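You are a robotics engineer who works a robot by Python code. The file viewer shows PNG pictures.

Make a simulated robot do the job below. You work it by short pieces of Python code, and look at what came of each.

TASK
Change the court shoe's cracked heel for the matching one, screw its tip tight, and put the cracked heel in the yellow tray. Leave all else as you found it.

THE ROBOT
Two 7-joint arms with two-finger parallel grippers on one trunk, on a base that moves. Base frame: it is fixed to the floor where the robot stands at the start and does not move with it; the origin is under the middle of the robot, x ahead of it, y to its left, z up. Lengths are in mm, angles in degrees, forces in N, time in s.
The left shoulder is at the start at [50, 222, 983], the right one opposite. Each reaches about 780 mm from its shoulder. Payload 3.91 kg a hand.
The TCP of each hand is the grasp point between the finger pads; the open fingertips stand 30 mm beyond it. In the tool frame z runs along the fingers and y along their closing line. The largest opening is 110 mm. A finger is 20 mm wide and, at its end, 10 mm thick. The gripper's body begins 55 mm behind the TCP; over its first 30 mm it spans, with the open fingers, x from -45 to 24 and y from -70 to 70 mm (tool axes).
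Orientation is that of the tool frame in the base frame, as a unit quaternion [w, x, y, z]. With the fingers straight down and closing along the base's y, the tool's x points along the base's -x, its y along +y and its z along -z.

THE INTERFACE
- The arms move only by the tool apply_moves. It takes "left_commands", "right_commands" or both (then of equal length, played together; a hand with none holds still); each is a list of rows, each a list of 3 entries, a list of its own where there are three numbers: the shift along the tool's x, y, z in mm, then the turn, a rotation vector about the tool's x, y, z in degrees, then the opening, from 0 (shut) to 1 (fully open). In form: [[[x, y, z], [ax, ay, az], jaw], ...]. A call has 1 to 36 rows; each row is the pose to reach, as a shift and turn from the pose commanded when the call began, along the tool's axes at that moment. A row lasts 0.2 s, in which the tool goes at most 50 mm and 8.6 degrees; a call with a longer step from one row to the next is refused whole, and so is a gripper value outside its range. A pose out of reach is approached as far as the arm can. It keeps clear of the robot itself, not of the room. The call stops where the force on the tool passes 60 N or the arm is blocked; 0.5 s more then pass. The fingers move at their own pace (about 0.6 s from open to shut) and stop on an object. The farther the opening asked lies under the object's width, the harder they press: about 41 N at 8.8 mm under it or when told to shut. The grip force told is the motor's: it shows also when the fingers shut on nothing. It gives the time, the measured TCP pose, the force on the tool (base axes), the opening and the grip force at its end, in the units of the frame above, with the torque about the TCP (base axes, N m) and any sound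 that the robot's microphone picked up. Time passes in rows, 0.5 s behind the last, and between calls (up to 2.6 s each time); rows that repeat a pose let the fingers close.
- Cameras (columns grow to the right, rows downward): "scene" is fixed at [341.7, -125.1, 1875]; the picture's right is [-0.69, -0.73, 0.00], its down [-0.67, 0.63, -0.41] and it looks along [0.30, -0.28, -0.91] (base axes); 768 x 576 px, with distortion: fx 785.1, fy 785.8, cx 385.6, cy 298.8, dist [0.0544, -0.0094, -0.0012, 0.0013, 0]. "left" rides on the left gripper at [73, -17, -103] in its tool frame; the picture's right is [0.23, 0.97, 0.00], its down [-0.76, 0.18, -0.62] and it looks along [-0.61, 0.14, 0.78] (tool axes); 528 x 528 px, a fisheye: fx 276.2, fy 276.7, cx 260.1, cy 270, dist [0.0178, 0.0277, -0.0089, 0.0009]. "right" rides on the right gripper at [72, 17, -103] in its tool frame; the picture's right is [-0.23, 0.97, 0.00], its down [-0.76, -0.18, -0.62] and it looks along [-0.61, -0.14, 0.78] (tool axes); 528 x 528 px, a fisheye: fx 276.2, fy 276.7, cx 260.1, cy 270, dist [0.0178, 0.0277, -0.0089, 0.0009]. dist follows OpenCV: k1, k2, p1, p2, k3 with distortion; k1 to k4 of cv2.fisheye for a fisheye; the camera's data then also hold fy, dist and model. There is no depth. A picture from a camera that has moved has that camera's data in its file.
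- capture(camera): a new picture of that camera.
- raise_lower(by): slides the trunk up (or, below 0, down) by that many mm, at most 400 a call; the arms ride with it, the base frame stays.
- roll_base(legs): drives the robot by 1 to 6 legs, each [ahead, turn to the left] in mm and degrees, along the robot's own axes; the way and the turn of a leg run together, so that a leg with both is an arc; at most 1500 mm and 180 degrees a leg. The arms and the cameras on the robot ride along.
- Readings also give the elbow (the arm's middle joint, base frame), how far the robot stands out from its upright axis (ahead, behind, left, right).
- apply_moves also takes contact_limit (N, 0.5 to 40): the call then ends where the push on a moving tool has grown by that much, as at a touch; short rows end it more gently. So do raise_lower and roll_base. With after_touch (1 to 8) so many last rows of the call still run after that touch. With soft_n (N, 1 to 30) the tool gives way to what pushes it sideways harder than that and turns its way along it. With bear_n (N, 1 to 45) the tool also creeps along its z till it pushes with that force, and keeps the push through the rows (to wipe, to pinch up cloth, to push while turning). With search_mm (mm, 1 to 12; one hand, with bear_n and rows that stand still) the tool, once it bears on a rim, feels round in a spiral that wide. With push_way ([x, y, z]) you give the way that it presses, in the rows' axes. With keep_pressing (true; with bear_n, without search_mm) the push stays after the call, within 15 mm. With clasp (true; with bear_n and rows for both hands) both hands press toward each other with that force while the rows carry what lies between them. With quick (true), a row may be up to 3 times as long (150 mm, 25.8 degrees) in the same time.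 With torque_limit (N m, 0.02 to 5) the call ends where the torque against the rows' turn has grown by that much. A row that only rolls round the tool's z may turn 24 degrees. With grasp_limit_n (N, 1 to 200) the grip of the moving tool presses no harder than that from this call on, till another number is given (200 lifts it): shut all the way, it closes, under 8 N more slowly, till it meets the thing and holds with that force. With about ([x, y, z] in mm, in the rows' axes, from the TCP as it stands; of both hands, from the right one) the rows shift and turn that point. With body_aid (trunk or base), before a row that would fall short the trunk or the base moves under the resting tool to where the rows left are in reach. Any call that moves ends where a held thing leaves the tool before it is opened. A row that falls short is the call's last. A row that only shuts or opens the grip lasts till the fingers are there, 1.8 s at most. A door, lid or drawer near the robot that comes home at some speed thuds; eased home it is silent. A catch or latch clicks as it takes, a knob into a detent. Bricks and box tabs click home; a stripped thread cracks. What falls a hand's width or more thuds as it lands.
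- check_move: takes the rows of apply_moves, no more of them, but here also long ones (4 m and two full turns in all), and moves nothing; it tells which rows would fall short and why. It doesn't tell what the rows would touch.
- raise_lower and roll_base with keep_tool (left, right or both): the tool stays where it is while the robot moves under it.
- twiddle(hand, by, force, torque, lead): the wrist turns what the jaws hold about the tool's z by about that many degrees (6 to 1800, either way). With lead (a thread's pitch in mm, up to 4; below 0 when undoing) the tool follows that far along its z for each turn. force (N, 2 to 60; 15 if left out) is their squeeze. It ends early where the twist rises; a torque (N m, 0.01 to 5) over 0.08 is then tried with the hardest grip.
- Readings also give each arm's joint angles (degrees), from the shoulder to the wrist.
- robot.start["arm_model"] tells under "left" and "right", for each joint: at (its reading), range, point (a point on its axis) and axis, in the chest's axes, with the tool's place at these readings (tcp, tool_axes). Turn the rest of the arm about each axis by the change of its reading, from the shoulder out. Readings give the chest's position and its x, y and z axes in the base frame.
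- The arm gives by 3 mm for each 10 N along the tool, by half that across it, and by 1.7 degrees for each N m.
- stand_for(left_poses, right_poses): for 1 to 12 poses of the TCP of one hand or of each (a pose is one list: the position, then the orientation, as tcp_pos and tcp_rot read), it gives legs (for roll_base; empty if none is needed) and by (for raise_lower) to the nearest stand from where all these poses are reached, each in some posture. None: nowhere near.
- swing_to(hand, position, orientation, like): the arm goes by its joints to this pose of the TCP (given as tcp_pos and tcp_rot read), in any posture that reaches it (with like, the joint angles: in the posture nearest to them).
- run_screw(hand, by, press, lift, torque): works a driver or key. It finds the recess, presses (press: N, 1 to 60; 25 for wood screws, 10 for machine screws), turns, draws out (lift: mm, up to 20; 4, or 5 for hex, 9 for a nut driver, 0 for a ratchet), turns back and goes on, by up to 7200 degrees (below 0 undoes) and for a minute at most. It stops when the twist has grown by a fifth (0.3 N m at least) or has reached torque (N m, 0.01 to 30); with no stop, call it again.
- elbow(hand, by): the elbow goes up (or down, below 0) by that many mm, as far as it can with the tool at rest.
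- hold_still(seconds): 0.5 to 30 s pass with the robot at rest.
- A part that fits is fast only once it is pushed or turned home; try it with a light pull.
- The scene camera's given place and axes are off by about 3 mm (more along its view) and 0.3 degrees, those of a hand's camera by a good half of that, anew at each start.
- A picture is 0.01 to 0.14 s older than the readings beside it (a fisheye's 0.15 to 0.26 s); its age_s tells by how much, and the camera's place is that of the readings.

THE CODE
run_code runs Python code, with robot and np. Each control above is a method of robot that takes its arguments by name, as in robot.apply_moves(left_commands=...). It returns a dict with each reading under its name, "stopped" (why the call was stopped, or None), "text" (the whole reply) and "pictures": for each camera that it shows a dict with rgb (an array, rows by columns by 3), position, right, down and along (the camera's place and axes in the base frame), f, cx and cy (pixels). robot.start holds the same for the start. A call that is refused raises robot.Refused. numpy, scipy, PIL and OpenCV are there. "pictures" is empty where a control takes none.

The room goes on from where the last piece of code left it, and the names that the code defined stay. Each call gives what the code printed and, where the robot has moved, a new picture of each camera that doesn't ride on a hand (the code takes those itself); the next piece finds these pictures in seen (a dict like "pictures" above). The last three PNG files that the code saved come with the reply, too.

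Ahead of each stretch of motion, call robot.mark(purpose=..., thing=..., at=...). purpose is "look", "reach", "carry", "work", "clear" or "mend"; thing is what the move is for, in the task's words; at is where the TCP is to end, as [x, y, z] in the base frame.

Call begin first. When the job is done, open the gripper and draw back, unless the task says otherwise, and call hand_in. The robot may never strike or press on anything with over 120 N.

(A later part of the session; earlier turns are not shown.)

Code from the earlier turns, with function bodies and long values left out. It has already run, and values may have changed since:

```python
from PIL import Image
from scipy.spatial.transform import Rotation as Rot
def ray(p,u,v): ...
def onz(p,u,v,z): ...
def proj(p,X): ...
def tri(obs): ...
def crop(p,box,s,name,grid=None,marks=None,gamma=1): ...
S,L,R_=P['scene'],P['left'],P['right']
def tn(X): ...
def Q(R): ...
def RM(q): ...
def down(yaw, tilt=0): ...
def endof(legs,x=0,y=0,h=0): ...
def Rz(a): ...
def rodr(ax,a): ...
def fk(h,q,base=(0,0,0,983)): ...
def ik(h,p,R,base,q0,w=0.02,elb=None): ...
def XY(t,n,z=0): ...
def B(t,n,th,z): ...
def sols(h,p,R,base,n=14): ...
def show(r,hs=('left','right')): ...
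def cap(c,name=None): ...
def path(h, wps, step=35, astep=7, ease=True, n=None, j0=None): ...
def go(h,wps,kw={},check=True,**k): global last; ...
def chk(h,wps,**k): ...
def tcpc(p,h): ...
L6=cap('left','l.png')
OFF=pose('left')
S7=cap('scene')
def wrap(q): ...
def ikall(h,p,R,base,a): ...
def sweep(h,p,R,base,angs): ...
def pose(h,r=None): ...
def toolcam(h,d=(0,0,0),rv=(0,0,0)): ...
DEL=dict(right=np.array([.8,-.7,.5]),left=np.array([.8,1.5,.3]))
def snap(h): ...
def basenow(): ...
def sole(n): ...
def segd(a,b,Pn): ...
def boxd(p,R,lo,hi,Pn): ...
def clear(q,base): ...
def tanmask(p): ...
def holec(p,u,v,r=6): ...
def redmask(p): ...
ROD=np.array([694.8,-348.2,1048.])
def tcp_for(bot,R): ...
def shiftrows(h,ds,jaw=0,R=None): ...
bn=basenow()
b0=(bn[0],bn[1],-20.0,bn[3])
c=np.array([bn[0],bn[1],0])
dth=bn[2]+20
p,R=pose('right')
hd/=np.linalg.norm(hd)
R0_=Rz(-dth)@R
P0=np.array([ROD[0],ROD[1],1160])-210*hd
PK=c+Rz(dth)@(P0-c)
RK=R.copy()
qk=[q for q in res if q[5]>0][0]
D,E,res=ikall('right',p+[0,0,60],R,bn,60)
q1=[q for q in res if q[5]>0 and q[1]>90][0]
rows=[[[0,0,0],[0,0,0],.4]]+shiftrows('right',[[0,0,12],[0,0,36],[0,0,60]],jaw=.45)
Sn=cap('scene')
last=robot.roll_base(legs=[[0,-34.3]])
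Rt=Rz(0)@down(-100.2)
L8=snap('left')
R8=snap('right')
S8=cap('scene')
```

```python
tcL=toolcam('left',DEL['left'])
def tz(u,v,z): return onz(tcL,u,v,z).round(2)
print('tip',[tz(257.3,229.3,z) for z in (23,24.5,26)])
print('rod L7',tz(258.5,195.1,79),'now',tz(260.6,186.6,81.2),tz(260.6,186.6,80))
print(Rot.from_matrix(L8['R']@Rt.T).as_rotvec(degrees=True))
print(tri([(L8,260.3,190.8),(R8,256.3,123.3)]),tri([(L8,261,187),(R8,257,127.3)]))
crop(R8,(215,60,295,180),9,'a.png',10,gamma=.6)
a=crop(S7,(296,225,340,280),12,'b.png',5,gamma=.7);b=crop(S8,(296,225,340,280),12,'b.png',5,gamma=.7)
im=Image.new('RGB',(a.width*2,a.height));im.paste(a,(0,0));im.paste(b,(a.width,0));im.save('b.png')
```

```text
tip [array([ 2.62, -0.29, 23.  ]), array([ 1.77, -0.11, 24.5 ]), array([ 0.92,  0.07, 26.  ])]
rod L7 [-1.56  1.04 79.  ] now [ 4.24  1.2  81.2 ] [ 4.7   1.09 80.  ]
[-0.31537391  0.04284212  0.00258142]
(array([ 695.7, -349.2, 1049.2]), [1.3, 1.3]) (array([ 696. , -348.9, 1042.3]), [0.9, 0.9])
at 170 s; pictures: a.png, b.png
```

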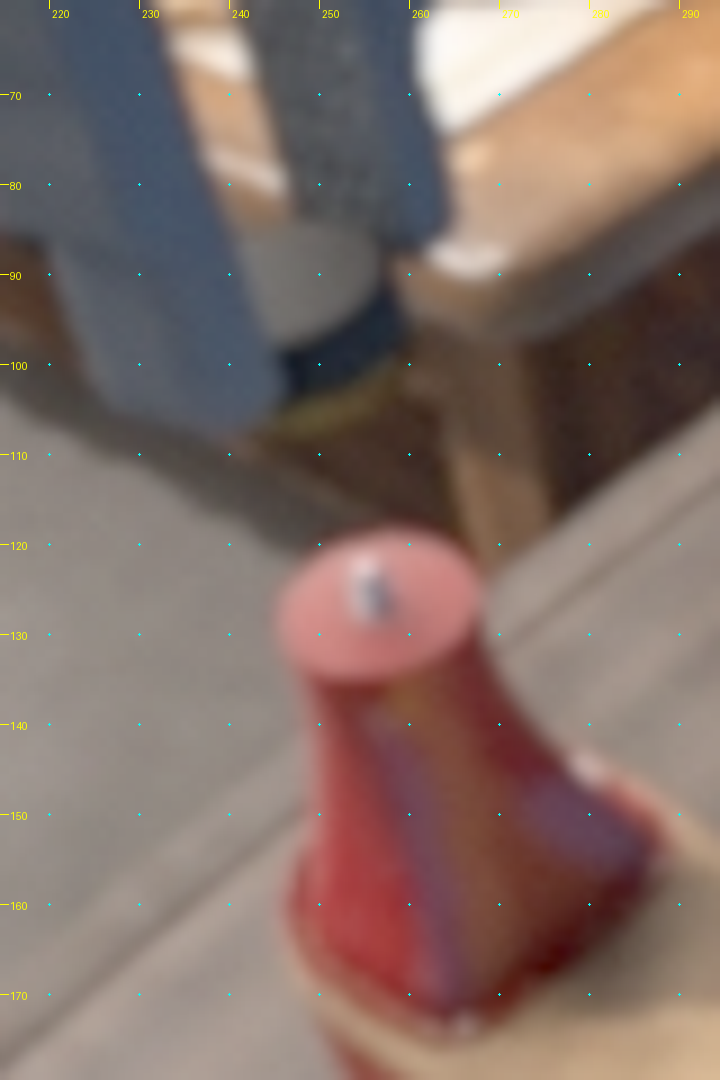

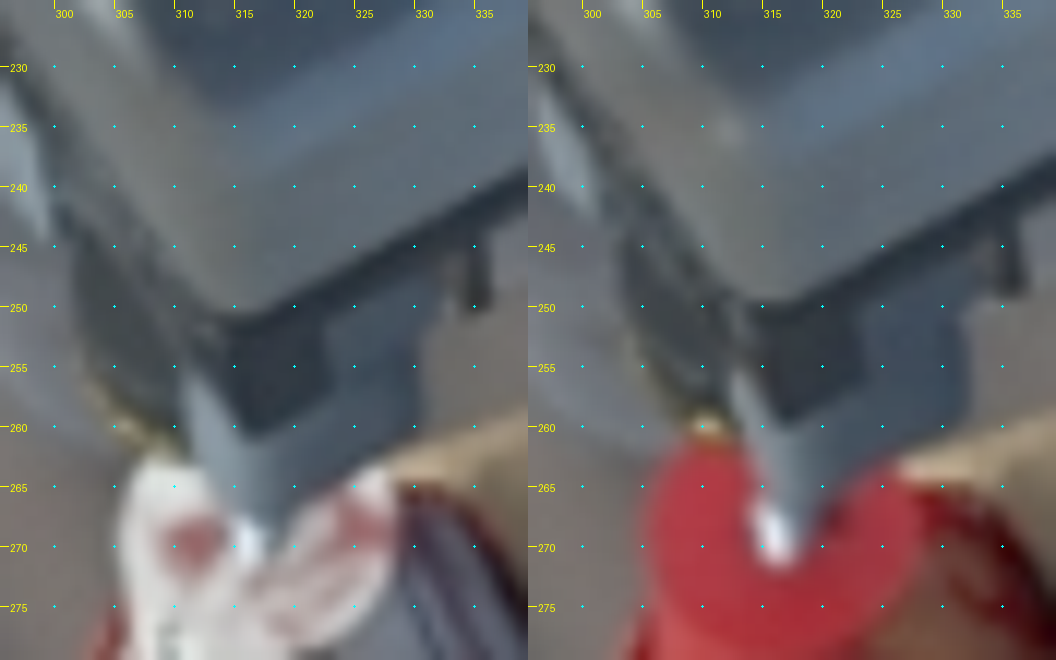

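```python
lat=np.array([1.8,1.6,0])
robot.mark(purpose='carry',thing='heel tip',at=[695,-349.6,1083])
ds=[lat*min(1,z/15)+[0,0,-z] for z in (5,10,15,20,25,29,32,34,36,38,40,42,44,46,48)]
last=robot.apply_moves(left_commands=shiftrows('left',ds),contact_limit=3);show(last,('left',));print(last['text'].split('chest axes')[1])
L9=snap('left');print(L9['tcp']);R9=cap('right')
crop(L9,(200,130,320,270),8,'a.png',10,gamma=.7)
crop(R9,(215,80,295,180),9,'b.png',10,gamma=.6)
crop(L6,(200,130,320,270),8,'c.png',10,gamma=.7)
```

```text
t 173.2 stopped stopped in row 12 (left hand): the force on the tool changed by as much as was asked; the commanded pose now lies on the row's line, as far along as the tool got base [259.4, -94.9, -20.3] chest [258.1, -94.1, 1200.7]
left pos [697.0, -347.8, 1084.3] rot [0.001, 0.767, 0.642, -0.002] F [-0.5, -0.8, 0.2] M [-0.06, 0.02, 0.0] w 24.8 39.3 
   q [103.7, -10.3, -98.8, 48.8, -72.3, 90.3, 158.3] elbow tn [ 602.  151. 1265.]
: [[0.9377, -0.3475, 0.0001], [0.3475, 0.9377, 0.0], [-0.0001, 0.0, 1.0]]
stops so far: 1
stopped in row 12 (left hand): the force on the tool changed by as much as was asked; the commanded pose now lies on the row's line, as far along as the tool got
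[ 696.71606995 -348.46272108 1084.79334502]
at 173 s; pictures: scene, a.png, b.png, c.png
```

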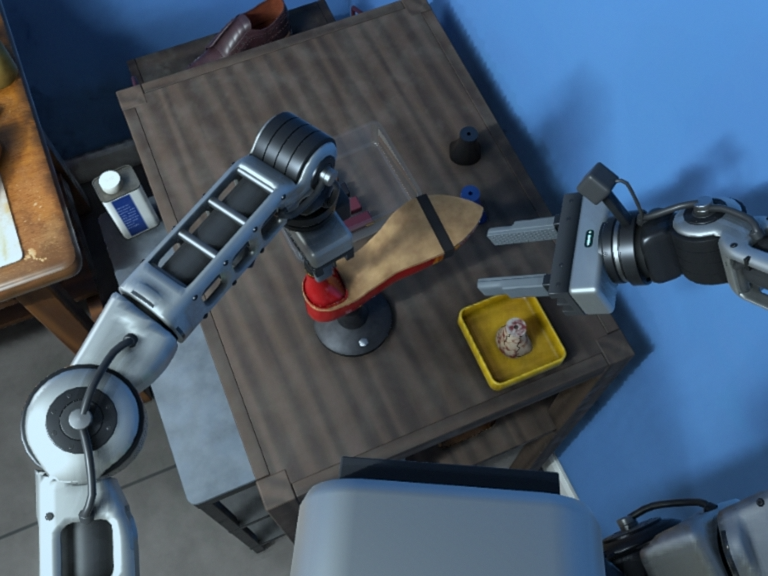

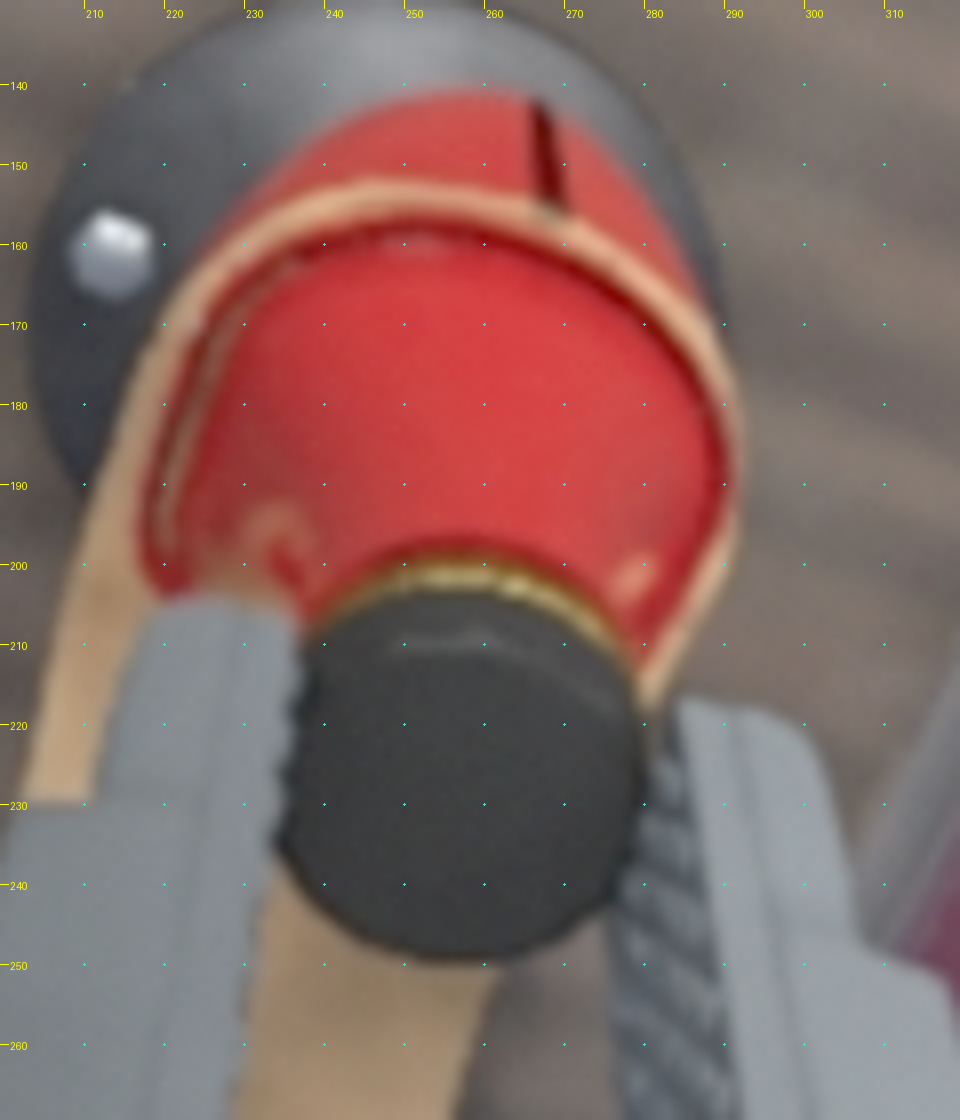

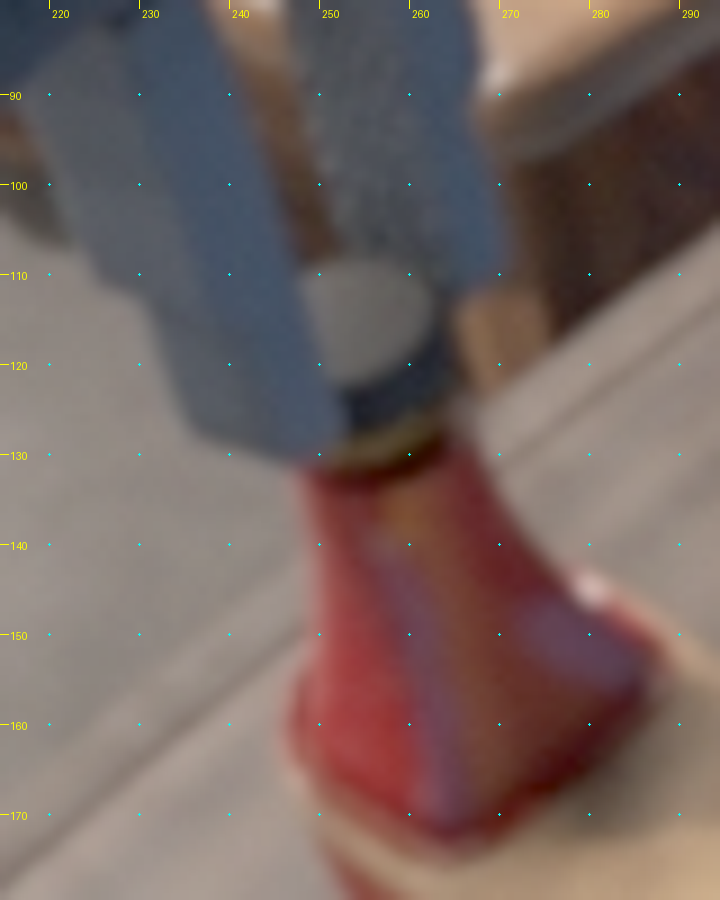

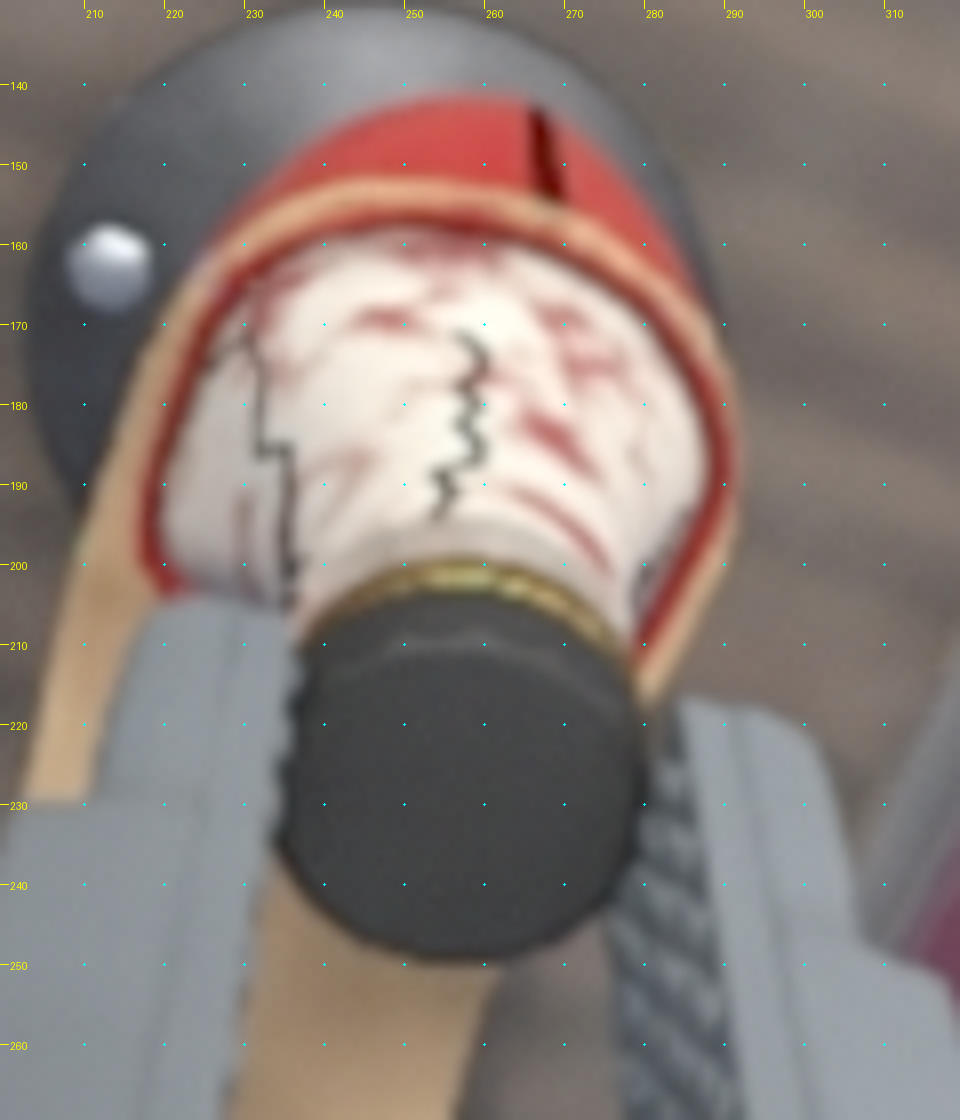

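```python
robot.mark(purpose='work',thing='heel tip',at=[695.5,-349,1079])
rows=[[[0,0,0],[0,0,8.3*(i+1)],0] for i in range(36)]
try:
    last=robot.apply_moves(left_commands=rows,bear_n=5,torque_limit=0.35,about=[0.8,0,0])
except robot.Refused as e: print('refused',e)
show(last,('left',));print(last['text'].split('chest axes')[1])
La=snap('left');print(La['tcp']);Rn=cap('right')
crop(La,(200,130,320,270),8,'a.png',10,gamma=.7)
crop(Rn,(215,80,295,180),9,'b.png',10,gamma=.6)
```

```text
t 180.8 stopped None base [259.4, -94.9, -20.3] chest [257.7, -94.4, 1200.7]
left pos [696.5, -348.3, 1081.3] rot [0.001, 0.334, 0.943, -0.002] F [-2.0, -4.1, 3.7] M [-0.1, 0.17, -0.01] w 24.8 39.8 
   q [98.0, -10.0, -88.1, 48.9, -84.2, 95.2, -139.3] elbow tn [ 610.  151. 1240.]
: [[0.9377, -0.3475, 0.0003], [0.3475, 0.9377, 0.0005], [-0.0005, -0.0004, 1.0]]
stops so far: 1
[ 695.80435637 -349.63421738 1081.44548323]
at 181 s; pictures: scene, a.png, b.png
```

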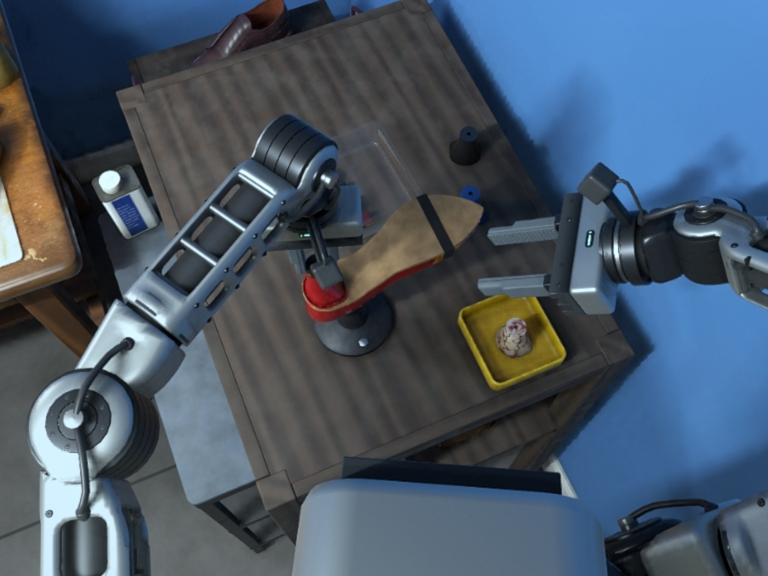

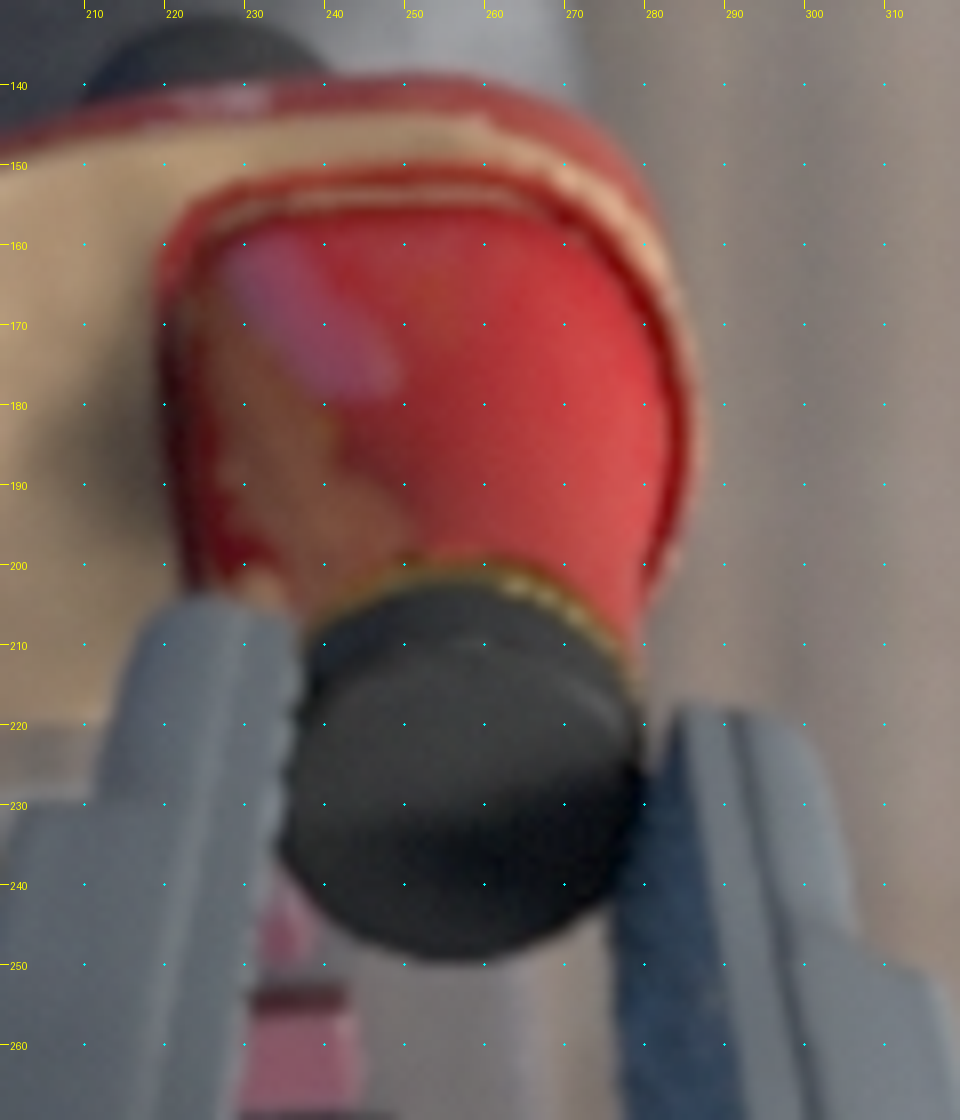

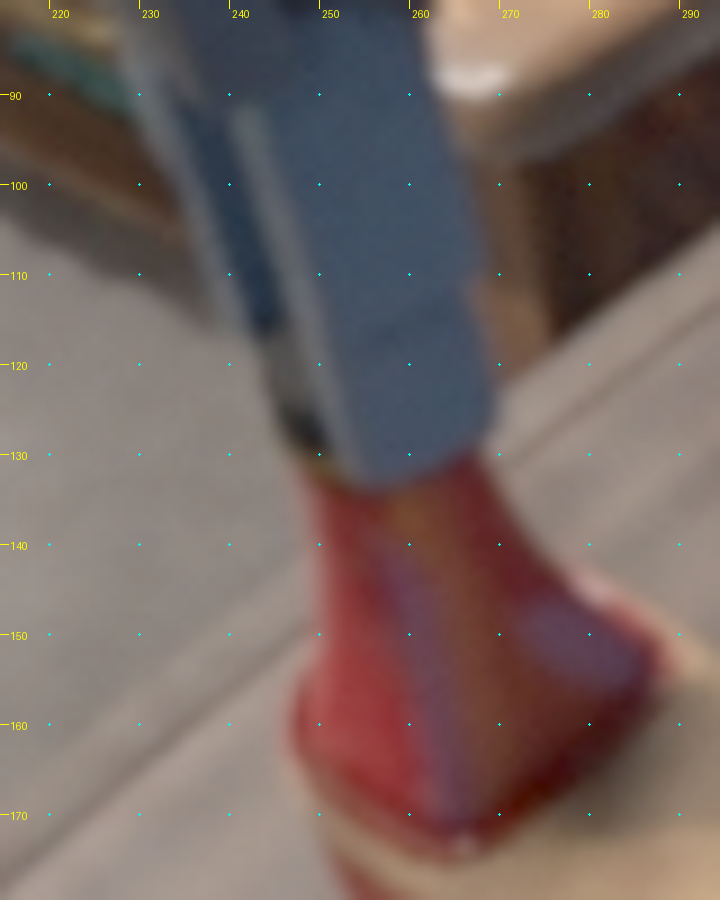

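```python
rows=shiftrows('left',[[-.3,-.6,1.3],[-.3,-.6,2.6],[-.3,-.6,2.6],[-.3,-.6,2.6]])
last=robot.apply_moves(left_commands=rows);show(last,('left',));print([l for l in last['text'].split('\n') if 'mean' in l])
```

```text
t 181.7 stopped None base [259.4, -94.8, -20.3] chest [258.1, -94.4, 1200.6]
left pos [696.5, -348.4, 1081.3] rot [0.001, 0.334, 0.943, -0.001] F [-2.1, -2.0, -2.4] M [-0.15, 0.17, 0.01] w 24.8 39.5 
   q [98.1, -10.1, -88.1, 48.9, -84.2, 95.3, -139.3] elbow tn [ 610.  153. 1240.]
['left_mean force: [-1.72, -2.5, -1.43]', 'right_mean force: [-0.29, -0.08, 0.19]']
at 182 s; pictures: scene
```

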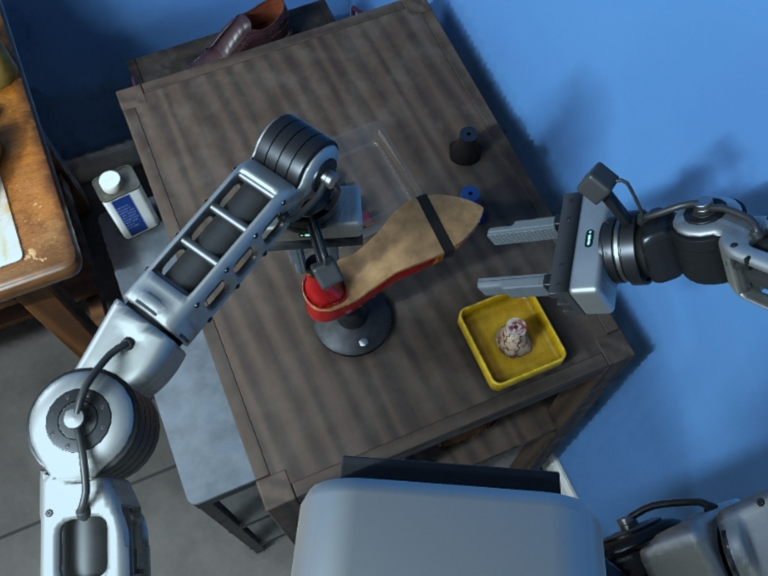

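```python
robot.mark(purpose='work',thing='heel tip',at=[695.5,-349.5,1077])
s=(pose('left')[1].T@np.array([-.25,-.35,-2.2])).round(2).tolist()
rows=[[s,[0,0,0],.33],[s,[0,0,0],.33]]+[[s,[0,0,-23.5*(i+1)],.33] for i in range(10)]
last=robot.apply_moves(left_commands=rows);show(last,('left',))
last=robot.twiddle(hand='left',by=1500,force=20,torque=0.5,lead=1.0);show(last,('left',));print(last['text'].split('chest axes')[1])
Lb=snap('left');print(Lb['tcp']);Ro=cap('right')
crop(Lb,(200,130,320,270),8,'a.png',10,gamma=.7)
crop(Ro,(215,80,295,180),9,'b.png',10,gamma=.6)
```

```text
t 184.8 stopped None base [259.4, -94.9, -20.3] chest [258.1, -94.1, 1200.7]
left pos [696.8, -347.5, 1080.6] rot [0.001, 0.99, 0.141, -0.001] F [0.3, -0.4, 0.0] M [-0.01, 0.0, -0.01] w 35.8 0.1 
   q [100.9, -10.1, -94.5, 48.7, -77.6, 92.3, 95.2] elbow tn [ 604.  151. 1252.]
t 252.0 stopped None base [259.4, -94.9, -20.3] chest [258.1, -94.0, 1200.7]
left pos [694.9, -349.9, 1076.7] rot [-0.008, 0.383, 0.924, -0.003] F [-0.2, 1.3, 1.3] M [0.01, -0.02, 0.01] w 41.0 0.1 
   q [96.9, -10.6, -87.0, 47.8, -85.1, 95.9, -145.8] elbow tn [ 610.  153. 1237.]
: [[0.9377, -0.3475, 0.0], [0.3475, 0.9377, 0.0], [0.0, 0.0, 1.0]]
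stops so far: 1
fingers rolled: 1320.0
strokes: 8
[ 694.48498865 -350.46123757 1076.54812173]
at 252 s; pictures: scene, a.png, b.png
```

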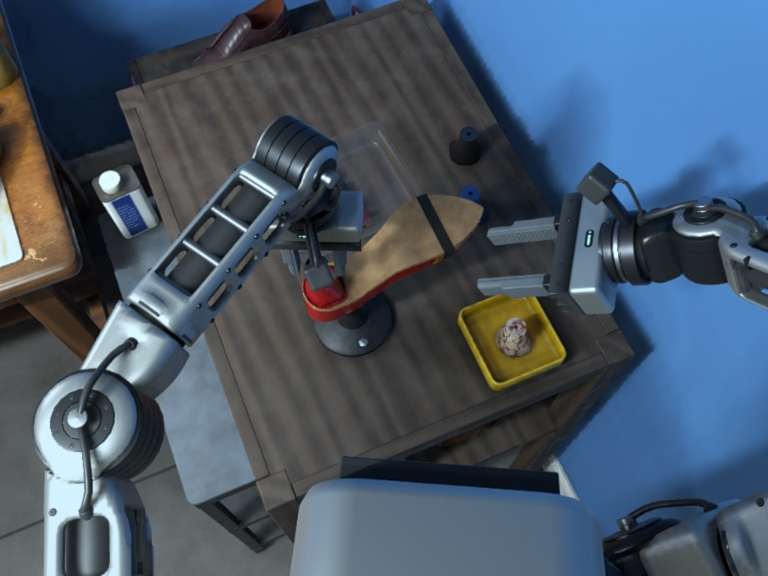

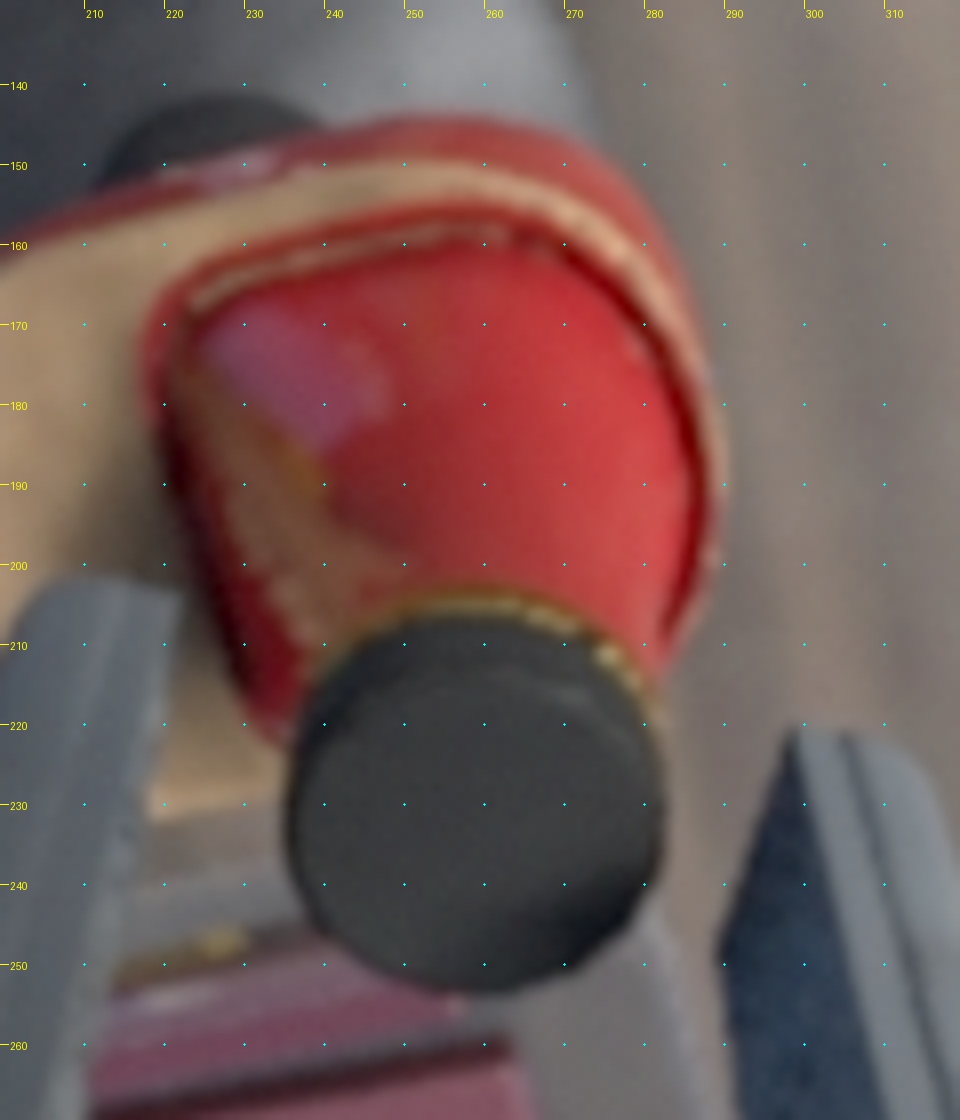

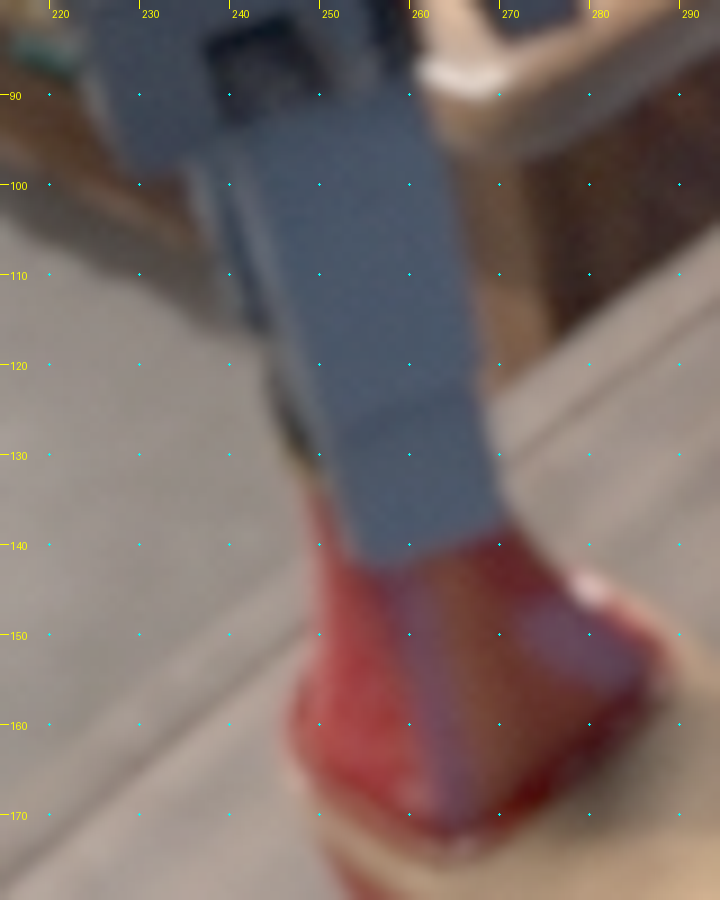

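```python
last=robot.twiddle(hand='left',by=480,force=20,torque=0.5,lead=0.6);show(last,('left',));print(last['text'].split('chest axes')[1])
Lc=snap('left');print(Lc['tcp']);Rp_=cap('right')
crop(Lc,(200,130,320,270),8,'a.png',10,gamma=.7)
crop(Rp_,(215,80,295,180),9,'b.png',10,gamma=.6)
```

```text
t 285.5 stopped the twist at the wrist rose to the torque asked for base [259.4, -94.9, -20.3] chest [258.1, -94.1, 1200.7]
left pos [694.9, -349.9, 1076.2] rot [-0.01, -0.536, 0.844, 0.0] F [-0.6, 0.2, -1.2] M [0.03, 0.01, -0.01] w 40.8 0.0 
   q [97.7, -10.0, -88.9, 48.4, -83.0, 94.4, -36.0] elbow tn [ 610.  152. 1240.]
: [[0.9377, -0.3475, 0.0], [0.3475, 0.9377, 0.0], [0.0, 0.0, 1.0]]
stops so far: 1
fingers rolled: 246.0
strokes: 4
stopped: the twist at the wrist rose to the torque asked for
[ 695.73419029 -349.9577135  1076.15266895]
at 286 s; pictures: scene, a.png, b.png
```

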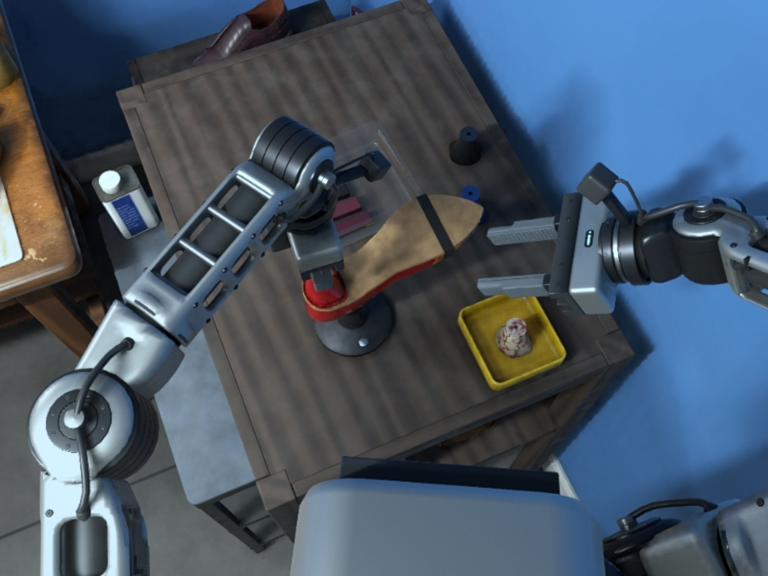

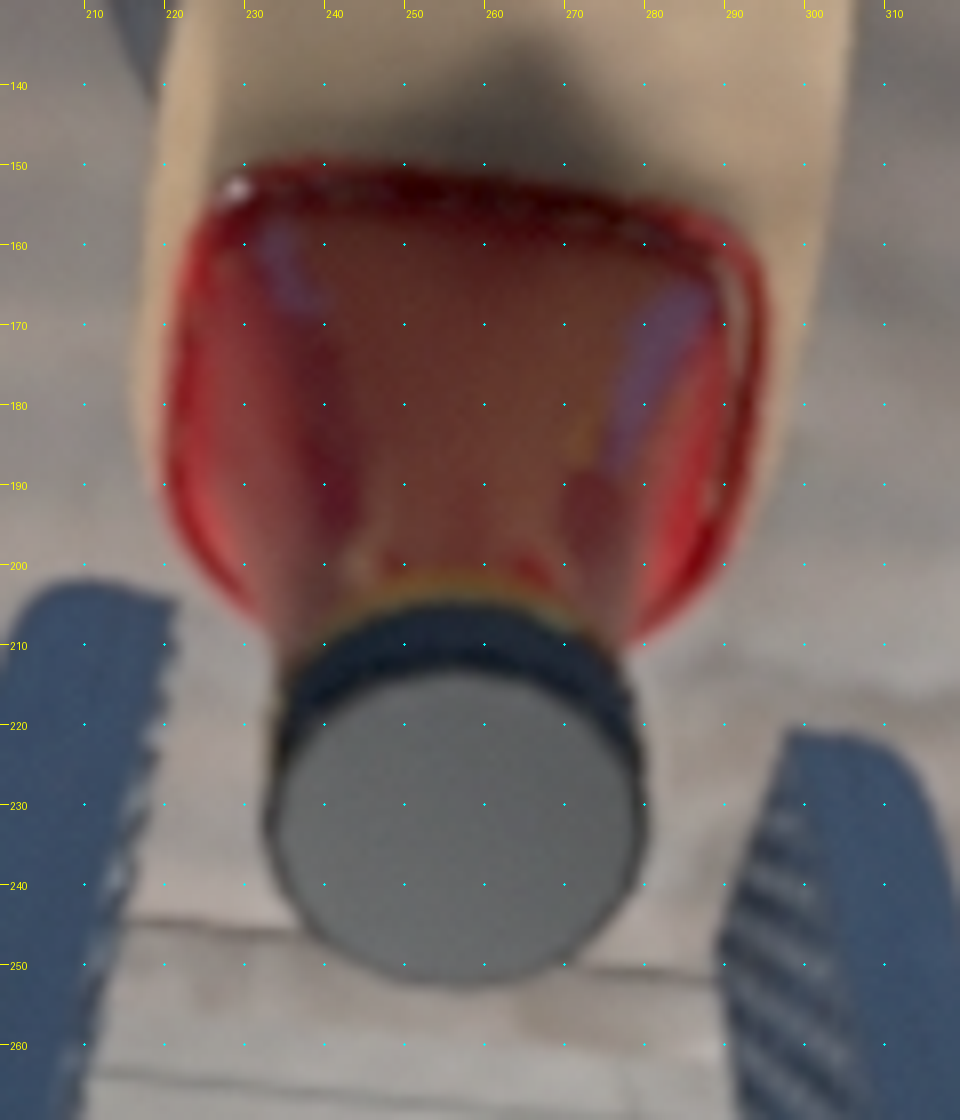

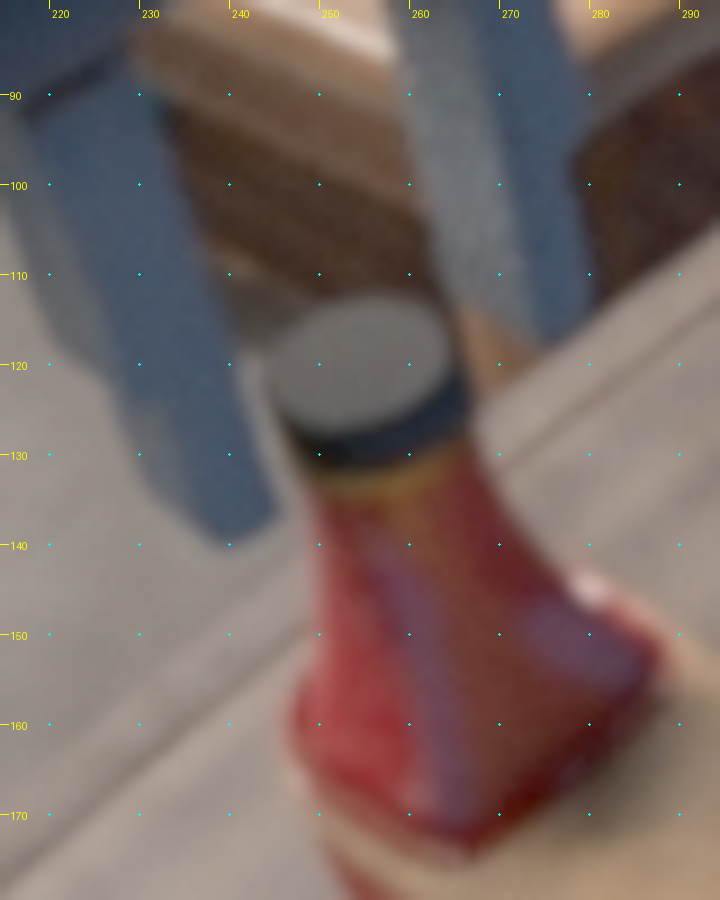

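```python
p,R=pose('left')
wp=[(p+[0,0,45],R,.55),(XY(715,-20,1175),R,.8),(XY(650,70,1200),R,1)]
chk('left',wp,step=40)
robot.mark(purpose='clear',thing='heel tip',at=XY(650,70,1200).tolist())
go('left',wp,step=40)
Sz=cap('scene');Rz_=cap('right')
a=crop(S,(290,245,360,325),8,'b.png',10,gamma=.8);b=crop(Sz,(290,245,360,325),8,'b.png',10,gamma=.8)
im=Image.new('RGB',(a.width*2,a.height));im.paste(a,(0,0));im.paste(b,(a.width,0));im.save('b.png')
crop(Rz_,(215,90,315,200),8,'a.png',10,gamma=.6)
crop(Sz,(240,20,590,400),3,'c.png')
```

```text
every row is in reach
t 287.6 stopped None base [259.4, -94.9, -20.3] chest [258.1, -93.2, 1201.4]
left pos [634.0, -157.8, 1200.1] rot [-0.011, -0.535, 0.845, 0.001] F [0.2, 0.4, -0.4] M [-0.01, -0.04, -0.01] w 109.6 0.1 
   q [113.0, 27.3, -81.6, 100.6, -64.8, 103.3, -16.8] elbow tn [ 574.  344. 1312.]
["left joints allow a turn about the tool's z of: [160.0, -230.0]", 'stops so far: 1']
at 288 s; pictures: scene, b.png, a.png, c.png
```

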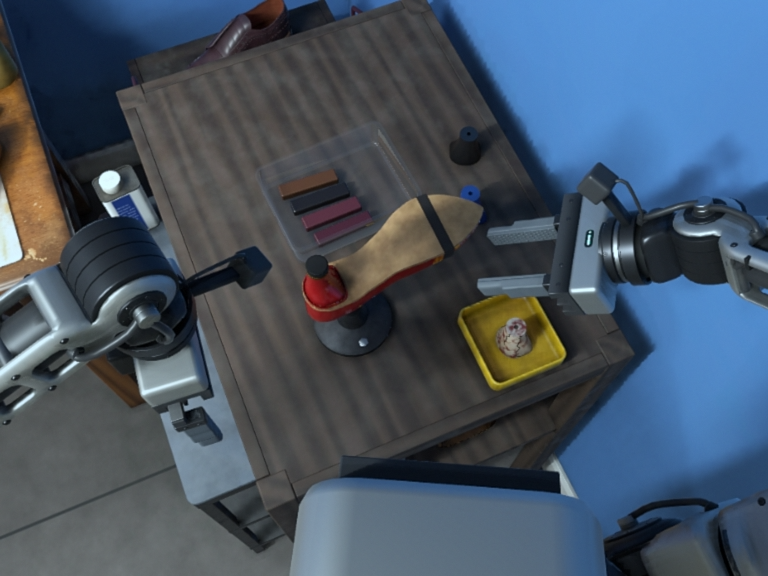

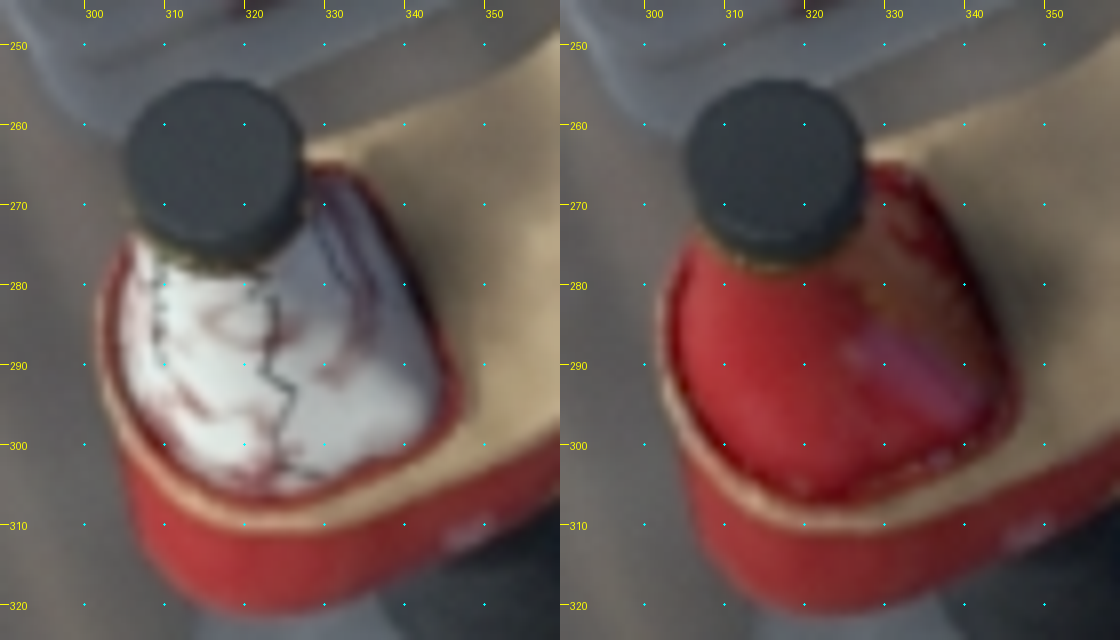

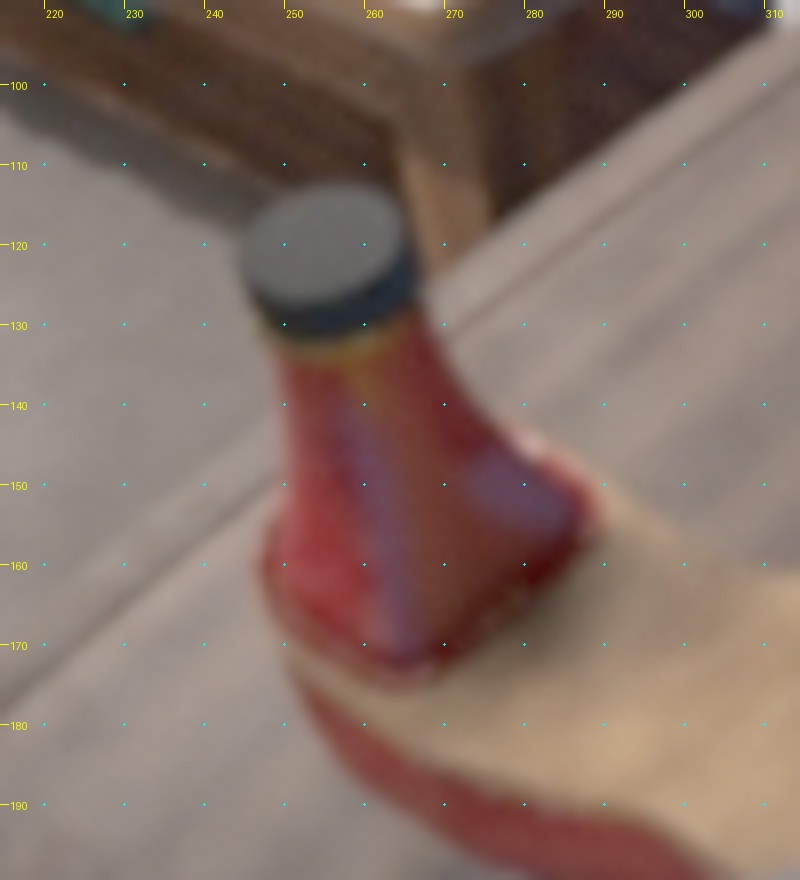

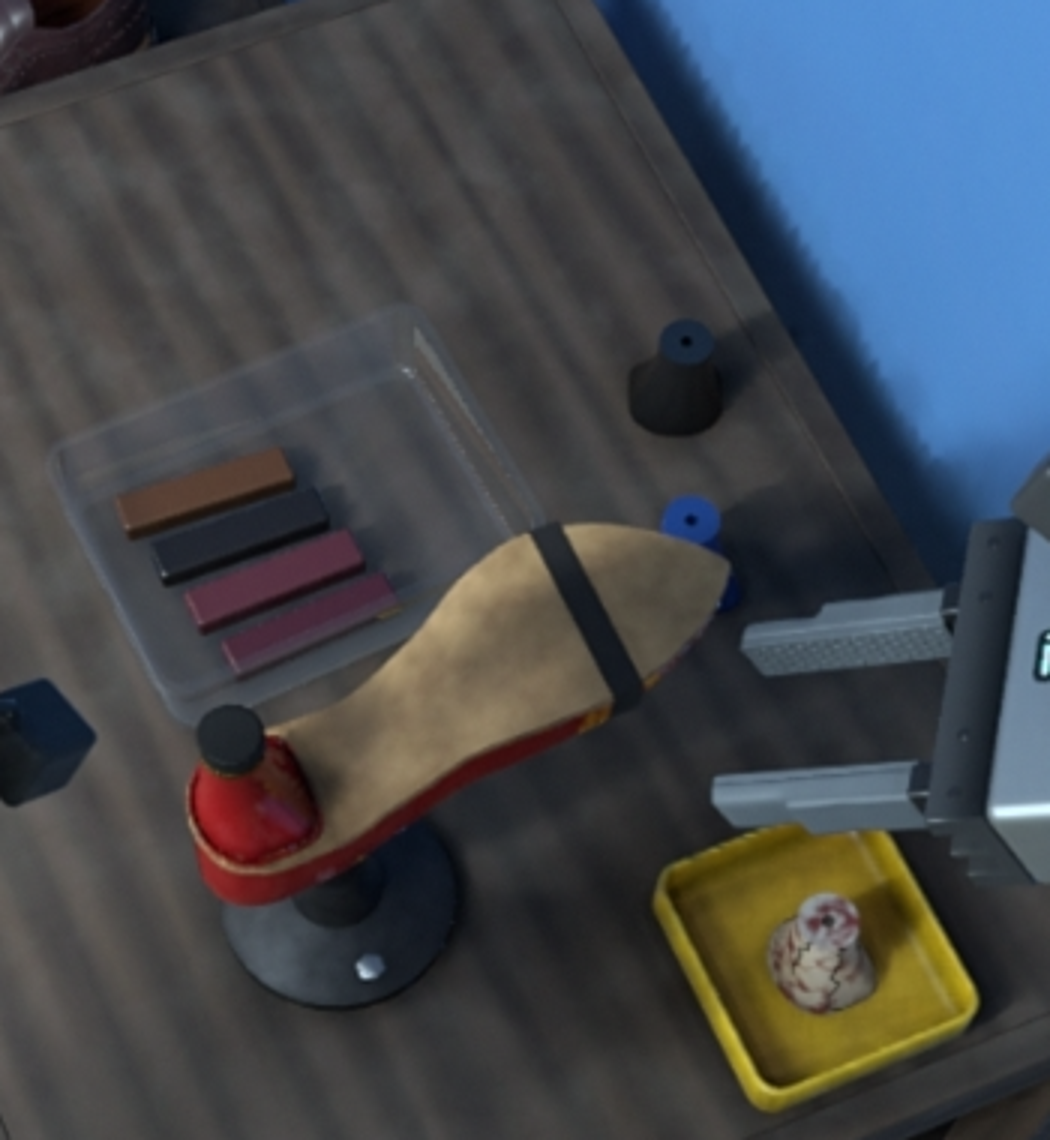

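Request:
hand_in()

```text
Handed in.
```

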